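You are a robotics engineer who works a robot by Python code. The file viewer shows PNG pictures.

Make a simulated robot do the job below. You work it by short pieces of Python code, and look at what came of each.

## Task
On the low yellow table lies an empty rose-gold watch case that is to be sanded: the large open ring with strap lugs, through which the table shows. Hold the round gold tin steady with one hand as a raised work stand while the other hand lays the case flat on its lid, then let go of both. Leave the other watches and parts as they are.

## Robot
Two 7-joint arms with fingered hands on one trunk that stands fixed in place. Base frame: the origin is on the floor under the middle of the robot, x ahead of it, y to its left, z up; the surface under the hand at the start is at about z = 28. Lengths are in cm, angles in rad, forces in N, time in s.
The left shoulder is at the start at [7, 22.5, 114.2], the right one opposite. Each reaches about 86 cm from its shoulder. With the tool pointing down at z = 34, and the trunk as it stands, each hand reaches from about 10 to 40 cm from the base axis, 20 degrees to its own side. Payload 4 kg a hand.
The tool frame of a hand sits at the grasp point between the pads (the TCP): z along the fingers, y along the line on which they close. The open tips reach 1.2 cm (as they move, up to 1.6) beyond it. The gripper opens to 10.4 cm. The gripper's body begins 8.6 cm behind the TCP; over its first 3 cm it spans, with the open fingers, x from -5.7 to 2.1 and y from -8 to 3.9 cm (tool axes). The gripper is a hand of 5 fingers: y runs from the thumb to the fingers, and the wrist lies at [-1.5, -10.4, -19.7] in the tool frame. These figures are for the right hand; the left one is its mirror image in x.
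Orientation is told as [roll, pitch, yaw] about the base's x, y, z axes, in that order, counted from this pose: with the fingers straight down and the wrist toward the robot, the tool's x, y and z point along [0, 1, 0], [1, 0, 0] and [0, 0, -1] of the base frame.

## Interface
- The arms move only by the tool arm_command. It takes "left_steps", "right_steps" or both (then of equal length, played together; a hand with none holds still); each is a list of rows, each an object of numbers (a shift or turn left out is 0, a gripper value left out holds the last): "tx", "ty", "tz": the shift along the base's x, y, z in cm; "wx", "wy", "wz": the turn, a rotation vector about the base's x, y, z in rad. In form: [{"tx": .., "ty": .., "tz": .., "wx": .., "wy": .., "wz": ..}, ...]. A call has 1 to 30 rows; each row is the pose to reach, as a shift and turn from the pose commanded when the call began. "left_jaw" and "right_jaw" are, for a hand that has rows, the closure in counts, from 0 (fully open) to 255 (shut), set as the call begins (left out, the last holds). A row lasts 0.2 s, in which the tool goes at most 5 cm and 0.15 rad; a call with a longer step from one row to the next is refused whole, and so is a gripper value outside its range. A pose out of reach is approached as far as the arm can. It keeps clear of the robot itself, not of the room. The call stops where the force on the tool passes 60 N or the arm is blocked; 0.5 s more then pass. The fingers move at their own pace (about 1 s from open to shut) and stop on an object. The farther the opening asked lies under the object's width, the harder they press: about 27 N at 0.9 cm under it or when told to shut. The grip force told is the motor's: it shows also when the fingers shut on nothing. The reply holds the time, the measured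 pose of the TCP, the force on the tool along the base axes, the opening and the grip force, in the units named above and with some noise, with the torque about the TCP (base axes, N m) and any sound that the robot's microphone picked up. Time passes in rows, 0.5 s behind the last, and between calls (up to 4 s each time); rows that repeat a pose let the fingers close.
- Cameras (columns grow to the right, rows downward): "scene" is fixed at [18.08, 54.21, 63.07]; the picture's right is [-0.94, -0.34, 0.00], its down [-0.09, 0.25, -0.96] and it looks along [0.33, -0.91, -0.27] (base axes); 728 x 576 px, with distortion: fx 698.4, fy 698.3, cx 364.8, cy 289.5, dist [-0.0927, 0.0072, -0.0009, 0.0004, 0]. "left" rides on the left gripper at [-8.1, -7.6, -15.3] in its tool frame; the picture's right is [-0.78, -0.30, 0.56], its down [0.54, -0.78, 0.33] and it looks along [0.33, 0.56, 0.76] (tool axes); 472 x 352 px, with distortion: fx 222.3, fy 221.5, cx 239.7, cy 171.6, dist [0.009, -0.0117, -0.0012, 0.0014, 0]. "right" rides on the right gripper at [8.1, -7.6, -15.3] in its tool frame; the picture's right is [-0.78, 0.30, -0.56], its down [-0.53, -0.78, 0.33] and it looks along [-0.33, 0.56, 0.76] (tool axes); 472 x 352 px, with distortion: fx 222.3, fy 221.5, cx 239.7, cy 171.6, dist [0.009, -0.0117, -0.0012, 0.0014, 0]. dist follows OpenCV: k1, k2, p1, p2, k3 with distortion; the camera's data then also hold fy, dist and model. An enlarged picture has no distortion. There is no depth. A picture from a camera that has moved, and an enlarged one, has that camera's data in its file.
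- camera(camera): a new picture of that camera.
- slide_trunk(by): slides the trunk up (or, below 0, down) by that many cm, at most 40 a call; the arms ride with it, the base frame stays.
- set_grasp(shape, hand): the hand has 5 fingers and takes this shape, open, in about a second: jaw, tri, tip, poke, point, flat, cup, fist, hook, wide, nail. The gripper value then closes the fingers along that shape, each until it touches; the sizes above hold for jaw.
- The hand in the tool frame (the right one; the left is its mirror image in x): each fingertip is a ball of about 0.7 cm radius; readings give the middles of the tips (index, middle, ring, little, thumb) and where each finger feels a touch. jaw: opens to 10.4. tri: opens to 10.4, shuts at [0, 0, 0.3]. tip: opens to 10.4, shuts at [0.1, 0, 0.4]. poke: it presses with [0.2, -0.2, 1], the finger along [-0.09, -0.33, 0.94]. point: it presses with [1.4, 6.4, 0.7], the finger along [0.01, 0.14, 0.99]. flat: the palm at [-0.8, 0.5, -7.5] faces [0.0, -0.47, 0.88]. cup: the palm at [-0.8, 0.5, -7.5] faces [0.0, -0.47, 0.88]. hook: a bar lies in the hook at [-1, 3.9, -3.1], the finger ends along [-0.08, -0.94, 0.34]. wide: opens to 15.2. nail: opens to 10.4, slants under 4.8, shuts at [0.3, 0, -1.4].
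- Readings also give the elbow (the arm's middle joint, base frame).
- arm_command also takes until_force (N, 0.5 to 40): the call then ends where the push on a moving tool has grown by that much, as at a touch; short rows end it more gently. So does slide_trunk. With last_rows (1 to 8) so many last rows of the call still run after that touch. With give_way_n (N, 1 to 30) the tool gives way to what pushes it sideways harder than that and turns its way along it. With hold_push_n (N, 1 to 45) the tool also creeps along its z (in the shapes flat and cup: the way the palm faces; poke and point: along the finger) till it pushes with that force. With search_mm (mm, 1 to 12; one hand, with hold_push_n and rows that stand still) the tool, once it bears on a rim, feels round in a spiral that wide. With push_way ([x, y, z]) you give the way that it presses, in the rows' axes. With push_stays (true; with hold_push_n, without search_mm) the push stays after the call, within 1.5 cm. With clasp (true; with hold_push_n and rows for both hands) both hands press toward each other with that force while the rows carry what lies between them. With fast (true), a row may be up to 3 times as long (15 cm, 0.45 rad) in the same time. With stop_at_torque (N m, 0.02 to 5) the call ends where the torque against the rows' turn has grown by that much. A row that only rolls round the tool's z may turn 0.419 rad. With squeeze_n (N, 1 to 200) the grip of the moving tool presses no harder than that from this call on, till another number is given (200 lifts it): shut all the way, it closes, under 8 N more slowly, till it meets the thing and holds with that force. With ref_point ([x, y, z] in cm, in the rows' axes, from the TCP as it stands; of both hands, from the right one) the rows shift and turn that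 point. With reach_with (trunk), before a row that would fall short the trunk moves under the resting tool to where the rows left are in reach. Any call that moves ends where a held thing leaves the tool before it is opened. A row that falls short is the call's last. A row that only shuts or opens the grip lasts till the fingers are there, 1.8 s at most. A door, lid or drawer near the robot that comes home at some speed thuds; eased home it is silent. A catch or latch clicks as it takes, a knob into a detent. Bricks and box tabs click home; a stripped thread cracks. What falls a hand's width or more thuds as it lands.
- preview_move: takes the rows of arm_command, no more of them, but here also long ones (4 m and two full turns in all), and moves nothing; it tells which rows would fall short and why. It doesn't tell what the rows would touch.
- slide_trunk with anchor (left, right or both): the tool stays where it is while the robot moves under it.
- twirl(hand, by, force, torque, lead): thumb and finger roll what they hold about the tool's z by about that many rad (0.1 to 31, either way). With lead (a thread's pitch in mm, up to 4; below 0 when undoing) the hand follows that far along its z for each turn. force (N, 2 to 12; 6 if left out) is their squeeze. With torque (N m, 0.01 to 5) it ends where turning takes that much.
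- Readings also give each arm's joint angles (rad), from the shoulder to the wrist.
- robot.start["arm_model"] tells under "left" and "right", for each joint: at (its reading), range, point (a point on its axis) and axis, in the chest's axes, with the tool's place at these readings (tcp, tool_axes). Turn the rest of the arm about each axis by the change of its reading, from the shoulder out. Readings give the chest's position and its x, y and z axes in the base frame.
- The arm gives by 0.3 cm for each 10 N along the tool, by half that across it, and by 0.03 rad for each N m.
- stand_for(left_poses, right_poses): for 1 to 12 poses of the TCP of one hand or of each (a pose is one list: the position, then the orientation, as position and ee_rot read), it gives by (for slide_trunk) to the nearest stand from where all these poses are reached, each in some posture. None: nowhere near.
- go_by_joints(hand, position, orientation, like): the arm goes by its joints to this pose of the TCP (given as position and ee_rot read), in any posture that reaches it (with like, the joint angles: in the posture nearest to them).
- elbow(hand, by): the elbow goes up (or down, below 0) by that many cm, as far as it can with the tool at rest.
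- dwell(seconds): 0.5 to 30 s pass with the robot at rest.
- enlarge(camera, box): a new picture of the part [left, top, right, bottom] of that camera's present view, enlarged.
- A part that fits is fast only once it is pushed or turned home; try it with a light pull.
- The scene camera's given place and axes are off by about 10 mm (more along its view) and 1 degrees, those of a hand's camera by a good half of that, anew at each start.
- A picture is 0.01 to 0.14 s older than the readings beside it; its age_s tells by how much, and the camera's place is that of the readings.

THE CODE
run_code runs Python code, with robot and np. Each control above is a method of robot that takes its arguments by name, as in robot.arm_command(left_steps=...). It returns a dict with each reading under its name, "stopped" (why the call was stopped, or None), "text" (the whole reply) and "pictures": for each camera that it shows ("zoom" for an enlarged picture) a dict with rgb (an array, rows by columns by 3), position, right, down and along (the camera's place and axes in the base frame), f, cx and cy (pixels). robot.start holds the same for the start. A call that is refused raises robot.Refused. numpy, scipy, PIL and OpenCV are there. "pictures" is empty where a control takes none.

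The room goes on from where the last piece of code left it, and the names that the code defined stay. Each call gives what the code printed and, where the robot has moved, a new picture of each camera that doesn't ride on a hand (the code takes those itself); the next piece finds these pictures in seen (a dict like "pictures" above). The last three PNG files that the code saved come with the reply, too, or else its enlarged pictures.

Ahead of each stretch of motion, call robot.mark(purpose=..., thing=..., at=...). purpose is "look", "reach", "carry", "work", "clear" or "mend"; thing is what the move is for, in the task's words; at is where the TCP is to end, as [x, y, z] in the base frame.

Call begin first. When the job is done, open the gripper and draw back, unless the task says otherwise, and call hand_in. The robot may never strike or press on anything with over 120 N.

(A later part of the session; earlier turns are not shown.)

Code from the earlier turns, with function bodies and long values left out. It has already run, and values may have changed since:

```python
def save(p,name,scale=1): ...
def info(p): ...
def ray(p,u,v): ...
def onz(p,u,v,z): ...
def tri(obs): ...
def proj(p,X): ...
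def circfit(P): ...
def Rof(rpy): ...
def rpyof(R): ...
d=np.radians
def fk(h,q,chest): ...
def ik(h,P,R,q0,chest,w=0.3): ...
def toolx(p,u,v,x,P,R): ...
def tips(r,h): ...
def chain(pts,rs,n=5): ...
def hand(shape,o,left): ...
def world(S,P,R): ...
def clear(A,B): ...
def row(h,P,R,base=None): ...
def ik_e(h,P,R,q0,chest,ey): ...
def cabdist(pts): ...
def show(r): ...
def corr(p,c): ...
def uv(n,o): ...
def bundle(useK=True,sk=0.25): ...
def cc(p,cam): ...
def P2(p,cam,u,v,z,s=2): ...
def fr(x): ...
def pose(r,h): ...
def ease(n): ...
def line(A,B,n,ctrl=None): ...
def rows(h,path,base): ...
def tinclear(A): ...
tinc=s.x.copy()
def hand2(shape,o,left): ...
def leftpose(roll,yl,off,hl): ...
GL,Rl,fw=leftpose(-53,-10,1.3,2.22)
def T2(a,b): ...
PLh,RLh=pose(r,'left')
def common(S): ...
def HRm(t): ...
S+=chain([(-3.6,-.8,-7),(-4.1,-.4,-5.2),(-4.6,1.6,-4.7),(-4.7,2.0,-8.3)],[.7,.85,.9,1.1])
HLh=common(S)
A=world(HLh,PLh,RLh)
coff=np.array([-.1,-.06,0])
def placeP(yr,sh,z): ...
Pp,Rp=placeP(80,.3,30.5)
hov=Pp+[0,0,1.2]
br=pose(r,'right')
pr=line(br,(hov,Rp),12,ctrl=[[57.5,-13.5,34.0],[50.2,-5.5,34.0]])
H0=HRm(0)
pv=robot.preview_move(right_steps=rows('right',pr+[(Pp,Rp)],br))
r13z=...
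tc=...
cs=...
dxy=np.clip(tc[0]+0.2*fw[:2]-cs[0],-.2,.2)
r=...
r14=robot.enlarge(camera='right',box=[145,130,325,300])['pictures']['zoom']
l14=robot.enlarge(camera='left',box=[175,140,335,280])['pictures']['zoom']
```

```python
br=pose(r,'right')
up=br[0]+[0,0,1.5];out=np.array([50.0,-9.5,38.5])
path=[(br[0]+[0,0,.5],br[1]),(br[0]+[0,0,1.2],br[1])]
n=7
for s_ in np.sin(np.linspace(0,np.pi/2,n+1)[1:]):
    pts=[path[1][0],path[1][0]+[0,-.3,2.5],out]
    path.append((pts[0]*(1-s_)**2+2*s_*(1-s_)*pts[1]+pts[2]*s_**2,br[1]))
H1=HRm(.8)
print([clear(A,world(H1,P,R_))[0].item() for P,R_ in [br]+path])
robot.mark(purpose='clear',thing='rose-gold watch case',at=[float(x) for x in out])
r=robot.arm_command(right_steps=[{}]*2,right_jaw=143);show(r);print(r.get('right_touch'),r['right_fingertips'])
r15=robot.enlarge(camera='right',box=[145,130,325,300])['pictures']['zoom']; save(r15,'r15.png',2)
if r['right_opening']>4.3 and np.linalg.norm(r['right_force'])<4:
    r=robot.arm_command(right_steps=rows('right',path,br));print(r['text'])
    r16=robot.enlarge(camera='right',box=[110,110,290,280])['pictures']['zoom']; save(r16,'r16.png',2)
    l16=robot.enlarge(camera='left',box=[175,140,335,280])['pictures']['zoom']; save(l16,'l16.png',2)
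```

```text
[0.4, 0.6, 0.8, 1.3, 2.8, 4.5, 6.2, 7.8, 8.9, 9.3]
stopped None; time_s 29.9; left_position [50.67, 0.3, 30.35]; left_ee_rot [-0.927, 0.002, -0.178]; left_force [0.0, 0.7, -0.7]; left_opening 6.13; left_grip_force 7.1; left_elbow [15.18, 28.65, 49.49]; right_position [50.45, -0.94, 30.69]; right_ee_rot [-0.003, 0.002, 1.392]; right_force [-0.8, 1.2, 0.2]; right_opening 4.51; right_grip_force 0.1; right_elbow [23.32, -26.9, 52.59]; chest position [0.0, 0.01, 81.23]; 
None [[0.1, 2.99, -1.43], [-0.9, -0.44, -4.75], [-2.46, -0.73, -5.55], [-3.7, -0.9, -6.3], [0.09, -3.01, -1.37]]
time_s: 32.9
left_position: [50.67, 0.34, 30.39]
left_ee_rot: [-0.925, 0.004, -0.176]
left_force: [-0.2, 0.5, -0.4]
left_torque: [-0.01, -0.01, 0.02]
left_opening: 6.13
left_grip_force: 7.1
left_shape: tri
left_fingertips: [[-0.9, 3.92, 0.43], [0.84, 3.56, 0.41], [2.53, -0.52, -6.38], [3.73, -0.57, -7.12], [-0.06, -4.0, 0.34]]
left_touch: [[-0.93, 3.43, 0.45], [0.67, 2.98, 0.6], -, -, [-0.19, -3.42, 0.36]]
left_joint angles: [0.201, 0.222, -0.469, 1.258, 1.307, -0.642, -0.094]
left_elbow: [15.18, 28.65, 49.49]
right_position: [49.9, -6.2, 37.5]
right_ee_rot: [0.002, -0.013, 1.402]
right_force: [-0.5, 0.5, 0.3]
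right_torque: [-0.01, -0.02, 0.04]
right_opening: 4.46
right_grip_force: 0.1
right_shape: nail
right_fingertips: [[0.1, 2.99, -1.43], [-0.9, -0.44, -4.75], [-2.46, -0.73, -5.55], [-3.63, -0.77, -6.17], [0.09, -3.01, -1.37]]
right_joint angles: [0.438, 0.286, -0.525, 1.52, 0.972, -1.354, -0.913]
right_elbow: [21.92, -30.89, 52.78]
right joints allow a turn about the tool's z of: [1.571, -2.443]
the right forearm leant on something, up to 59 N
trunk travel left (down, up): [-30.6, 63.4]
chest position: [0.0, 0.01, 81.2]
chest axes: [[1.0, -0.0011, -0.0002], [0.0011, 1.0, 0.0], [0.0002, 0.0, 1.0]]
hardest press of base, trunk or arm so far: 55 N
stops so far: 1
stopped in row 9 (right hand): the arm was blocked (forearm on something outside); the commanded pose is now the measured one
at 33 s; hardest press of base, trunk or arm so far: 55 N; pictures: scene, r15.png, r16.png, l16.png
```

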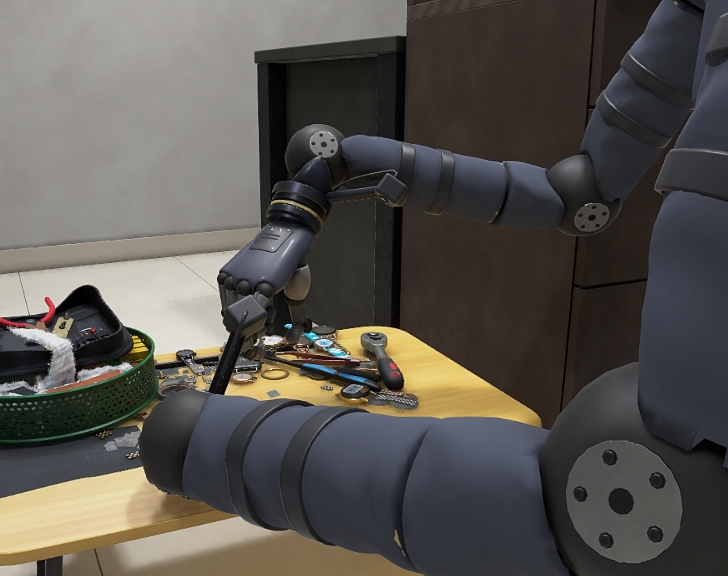

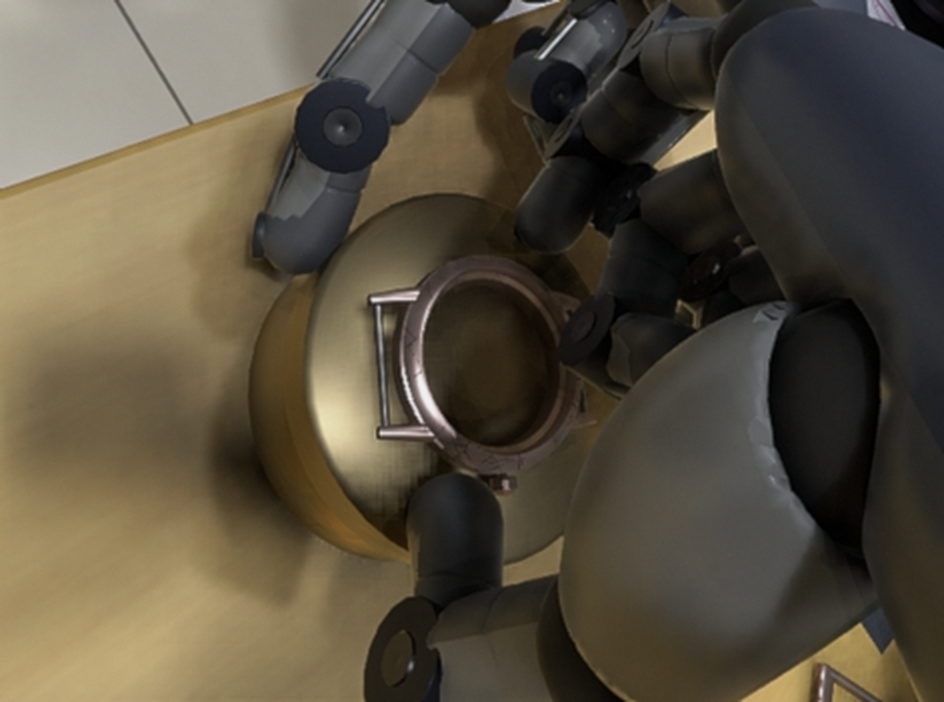

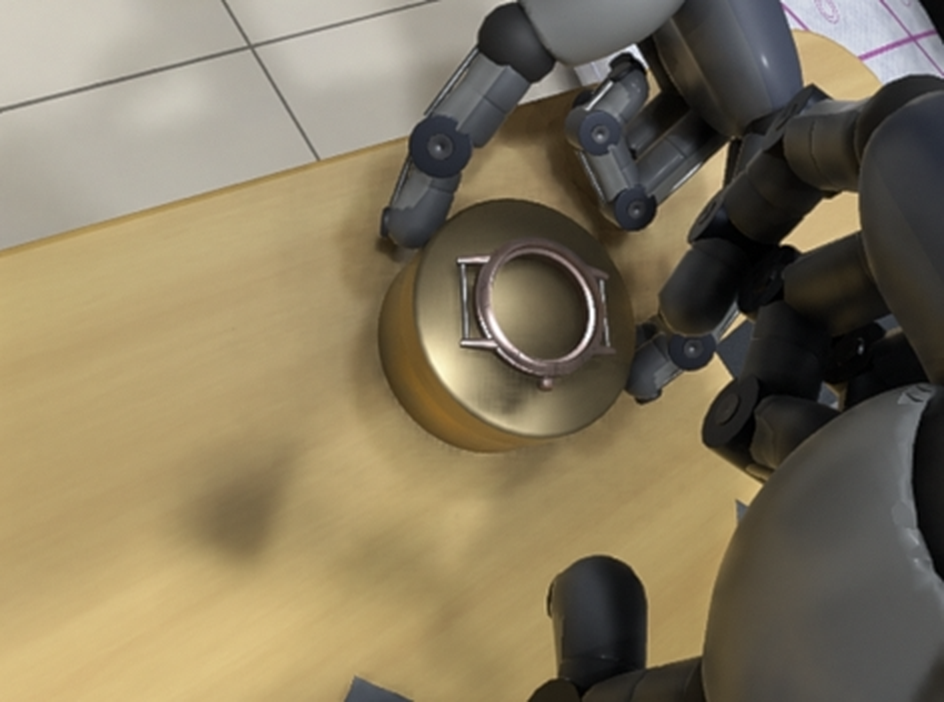

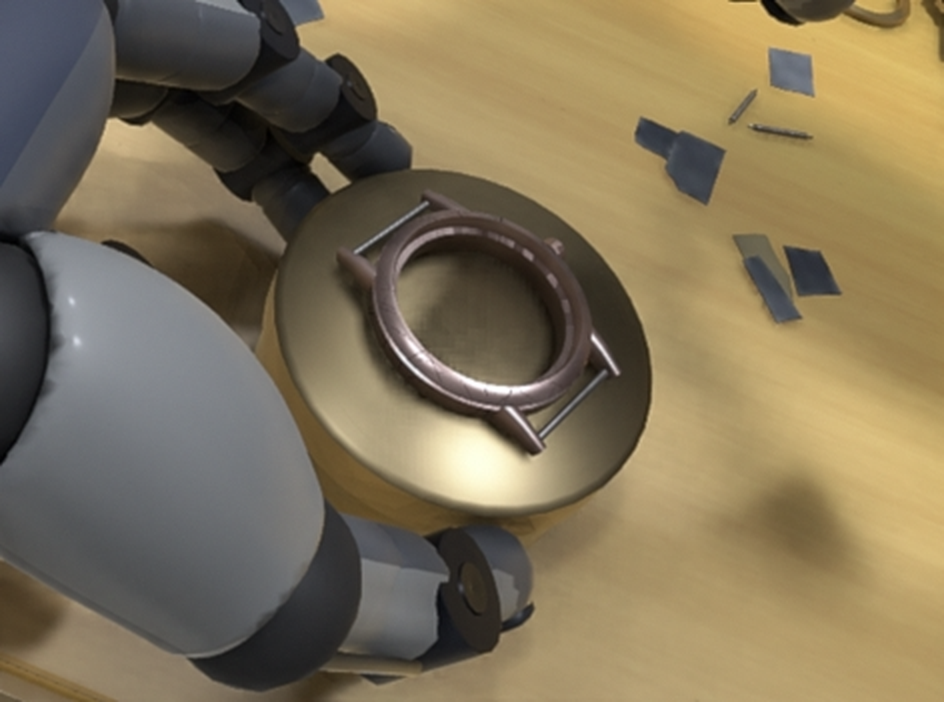

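```python
q=np.array(r['right_joint angles']);ch=np.array(r['chest position']);P,R_=pose(r,'right')
for ey in (-30.9,-27,-24,-21): print(ey,ik_e('right',P,R_,q,ch,ey)[2][3])
robot.mark(purpose='mend',thing='right elbow off the cabinet',at=[float(x) for x in P])
r=robot.elbow(hand='right',by=-1.8);print(r['text'])
```

```text
-30.9 [ 22.12 -30.9   53.05]
-27 [ 20.74 -27.    51.49]
-24 [ 19.99 -24.    50.86]
-21 [ 19.49 -21.    50.64]
time_s: 33.8
left_position: [50.76, 0.29, 30.39]
left_ee_rot: [-0.926, 0.003, -0.18]
left_force: [1.0, 0.4, 0.4]
left_torque: [0.01, -0.02, -0.02]
left_opening: 6.13
left_grip_force: 6.8
left_shape: tri
left_fingertips: [[-0.9, 3.92, 0.43], [0.84, 3.56, 0.41], [2.53, -0.52, -6.38], [3.73, -0.57, -7.12], [-0.06, -4.0, 0.34]]
left_touch: [[-0.8, 3.36, 0.52], [0.69, 3.01, 0.67], -, -, [-0.15, -3.38, 0.4]]
left_joint angles: [0.204, 0.218, -0.471, 1.255, 1.309, -0.644, -0.098]
left_elbow: [15.1, 28.81, 49.53]
right_position: [49.9, -6.21, 37.52]
right_ee_rot: [0.0, -0.013, 1.401]
right_force: [-0.1, 0.0, 0.6]
right_torque: [-0.03, -0.01, 0.01]
right_opening: 4.46
right_grip_force: 0.1
right_shape: nail
right_fingertips: [[0.1, 2.99, -1.43], [-0.9, -0.44, -4.75], [-2.46, -0.73, -5.55], [-3.63, -0.77, -6.17], [0.09, -3.01, -1.37]]
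right_joint angles: [0.38, 0.176, -0.374, 1.524, 0.855, -1.457, -0.991]
right_elbow: [20.93, -27.66, 51.47]
trunk travel left (down, up): [-30.6, 63.4]
chest position: [0.01, 0.01, 81.19]
chest axes: [[1.0, 0.0001, -0.0002], [-0.0001, 1.0, 0.0], [0.0002, 0.0, 1.0]]
hardest press of base, trunk or arm so far: 55 N
stops so far: 1
at 34 s; hardest press of base, trunk or arm so far: 55 N; pictures: scene
```

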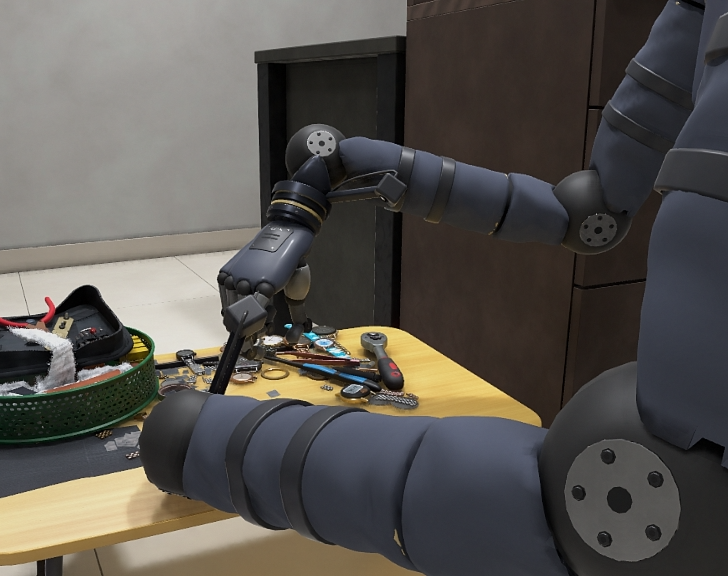

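```python
bl=pose(r,'left');outL=bl[0]-9*bl[1][:,2]+[0,0,1]
pl=[bl]*2+line(bl,(outL,bl[1]),7)
Rw=world(HRm(.8),*pose(r,'right'));HLo=hand2('tri',10.2,True)
print(outL,[clear(world(HLo,P,R_),Rw)[0].item() for P,R_ in pl])
qL=np.array(r['left_joint angles']);print('left elbow about',ik('left',outL,bl[1],qL,np.array(r['chest position']))[3][3])
robot.mark(purpose='clear',thing='round gold tin',at=[float(x) for x in outL])
r=robot.arm_command(left_steps=rows('left',pl,bl),left_jaw=0);print(r['text'])
l17=robot.camera(camera='left')['pictures']['left']; save(l17,'l17.png',2)
r17=robot.enlarge(camera='right',box=[110,110,290,280])['pictures']['zoom']; save(r17,'r17.png',2)
```

```text
[52.06  7.36 36.8 ] [7.1, 7.1, 7.2, 7.6, 8.0, 7.9, 8.3, 8.8, 9.0]
left elbow about [15.25 34.32 51.43]
time_s: 40.9
left_position: [52.05, 7.29, 36.89]
left_ee_rot: [-0.926, 0.003, -0.18]
left_force: [0.7, -0.2, 0.4]
left_torque: [-0.01, -0.04, 0.0]
left_opening: 9.76
left_grip_force: 0.1
left_shape: tri
left_fingertips: [[-0.91, 5.77, 0.26], [0.8, 5.79, 0.46], [2.5, -0.71, -5.61], [3.68, -0.76, -6.15], [-0.08, -5.85, 0.1]]
left_joint angles: [0.206, 0.389, -0.396, 1.456, 1.332, -0.78, 0.054]
left_elbow: [15.05, 34.01, 51.45]
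right_position: [49.9, -6.2, 37.52]
right_ee_rot: [0.0, -0.013, 1.401]
right_force: [0.2, 0.6, -0.2]
right_torque: [0.0, -0.01, 0.04]
right_opening: 4.46
right_grip_force: 0.0
right_shape: nail
right_fingertips: [[0.1, 2.99, -1.43], [-0.9, -0.44, -4.75], [-2.46, -0.73, -5.55], [-3.63, -0.77, -6.17], [0.09, -3.01, -1.37]]
right_joint angles: [0.382, 0.176, -0.375, 1.524, 0.855, -1.457, -0.991]
right_elbow: [20.93, -27.66, 51.47]
left joints allow a turn about the tool's z of: [1.396, -2.793]
trunk travel left (down, up): [-30.6, 63.4]
chest position: [0.0, 0.01, 81.19]
chest axes: [[1.0, 0.0, -0.0001], [0.0, 1.0, 0.0], [0.0001, 0.0, 1.0]]
hardest press of base, trunk or arm so far: 55 N
stops so far: 1
at 42 s; hardest press of base, trunk or arm so far: 55 N; pictures: scene, l17.png, r17.png
```

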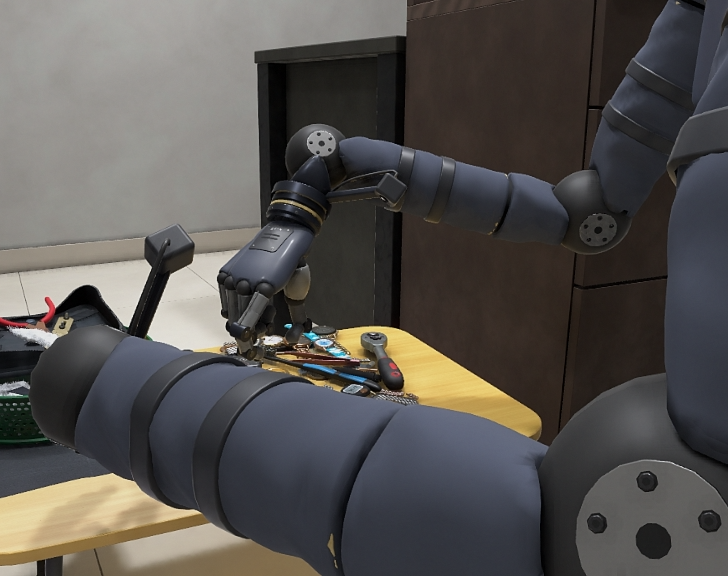

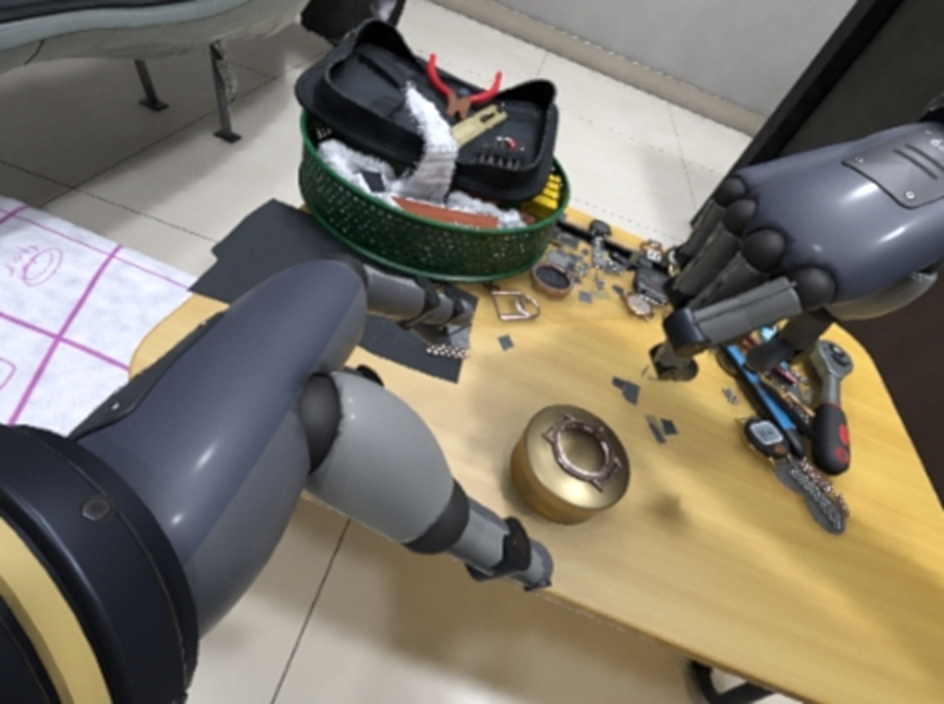

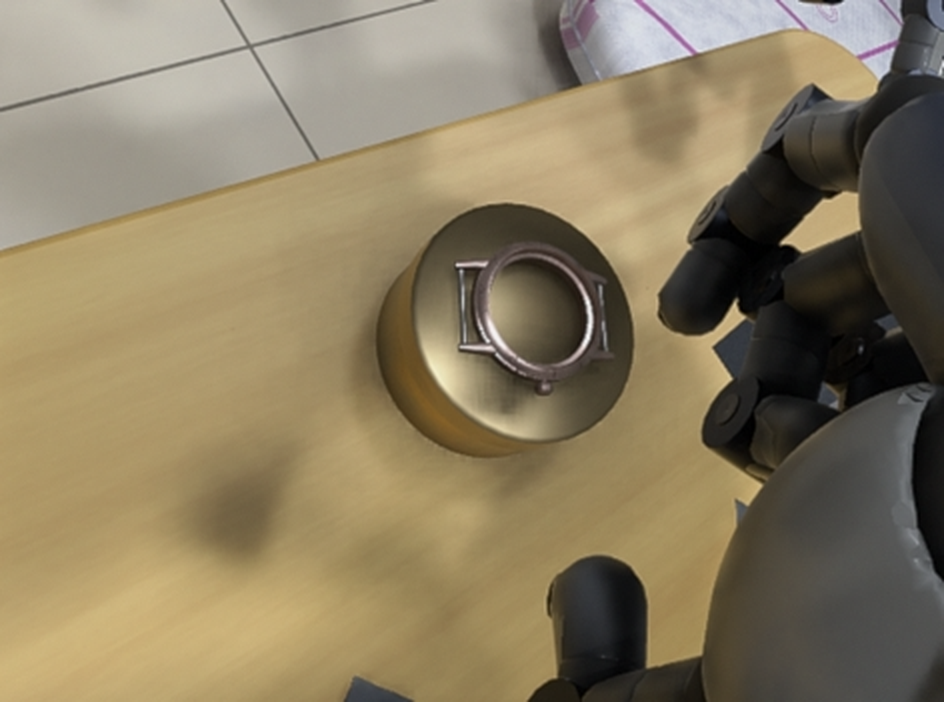

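```python
robot.mark(purpose='clear',thing='round gold tin and rose-gold watch case',at=[49.9,-6.2,51.5])
r=robot.slide_trunk(by=14);print(r['text'])
sf=robot.enlarge(camera='scene',box=[130,310,430,500])['pictures']['zoom']; save(sf,'sf.png')
sf2=robot.enlarge(camera='scene',box=[195,400,305,487])['pictures']['zoom']; save(sf2,'sf2.png')
rf=robot.camera(camera='right')['pictures']['right']; save(rf,'rf.png',2)
```

```text
time_s: 44.4
left_position: [52.06, 7.26, 50.81]
left_ee_rot: [-0.926, 0.003, -0.18]
left_force: [-0.3, -0.6, -0.1]
left_torque: [-0.03, -0.03, -0.02]
left_opening: 9.76
left_grip_force: 0.0
left_shape: tri
left_fingertips: [[-0.91, 5.77, 0.26], [0.8, 5.79, 0.46], [2.5, -0.71, -5.61], [3.68, -0.76, -6.15], [-0.08, -5.85, 0.1]]
left_joint angles: [0.208, 0.391, -0.4, 1.454, 1.335, -0.778, 0.054]
left_elbow: [15.2, 34.79, 65.27]
right_position: [49.99, -6.21, 51.46]
right_ee_rot: [0.0, -0.013, 1.401]
right_force: [1.0, 0.1, 0.3]
right_torque: [0.01, -0.02, 0.0]
right_opening: 4.46
right_grip_force: 0.1
right_shape: nail
right_fingertips: [[0.1, 2.99, -1.43], [-0.9, -0.44, -4.75], [-2.46, -0.73, -5.55], [-3.63, -0.77, -6.17], [0.09, -3.01, -1.37]]
right_joint angles: [0.38, 0.173, -0.372, 1.525, 0.852, -1.461, -0.991]
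right_elbow: [20.86, -27.47, 65.26]
trunk travel left (down, up): [-44.6, 49.4]
chest position: [0.07, -0.06, 94.97]
chest axes: [[1.0, 0.0, -0.0002], [0.0, 1.0, -0.0001], [0.0002, 0.0001, 1.0]]
hardest press of base, trunk or arm so far: 55 N
stops so far: 1
at 46 s; hardest press of base, trunk or arm so far: 55 N; pictures: scene, sf.png, sf2.png, rf.png
```

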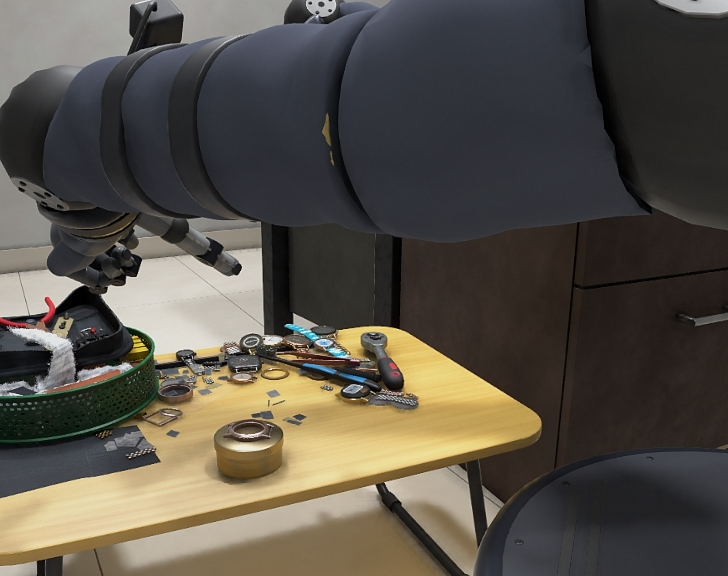

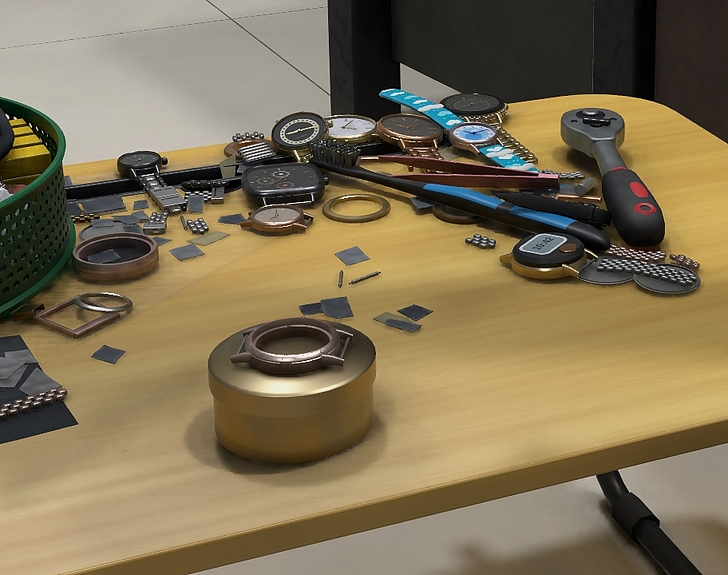

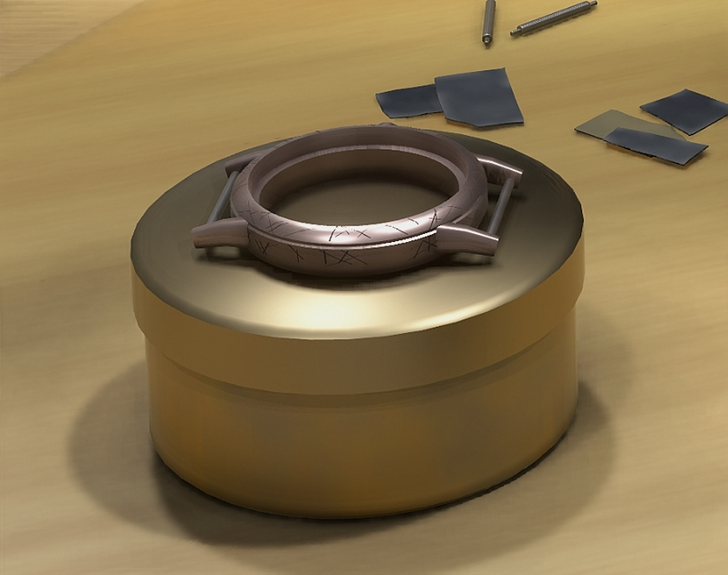

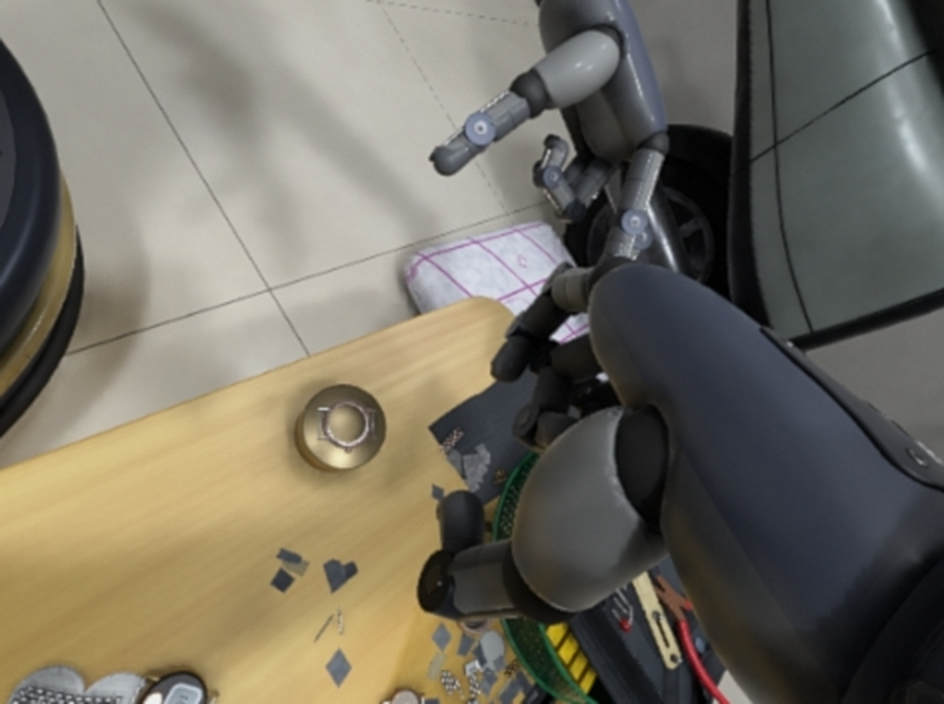

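Request:
hand_in()

```text
Handed in.
```

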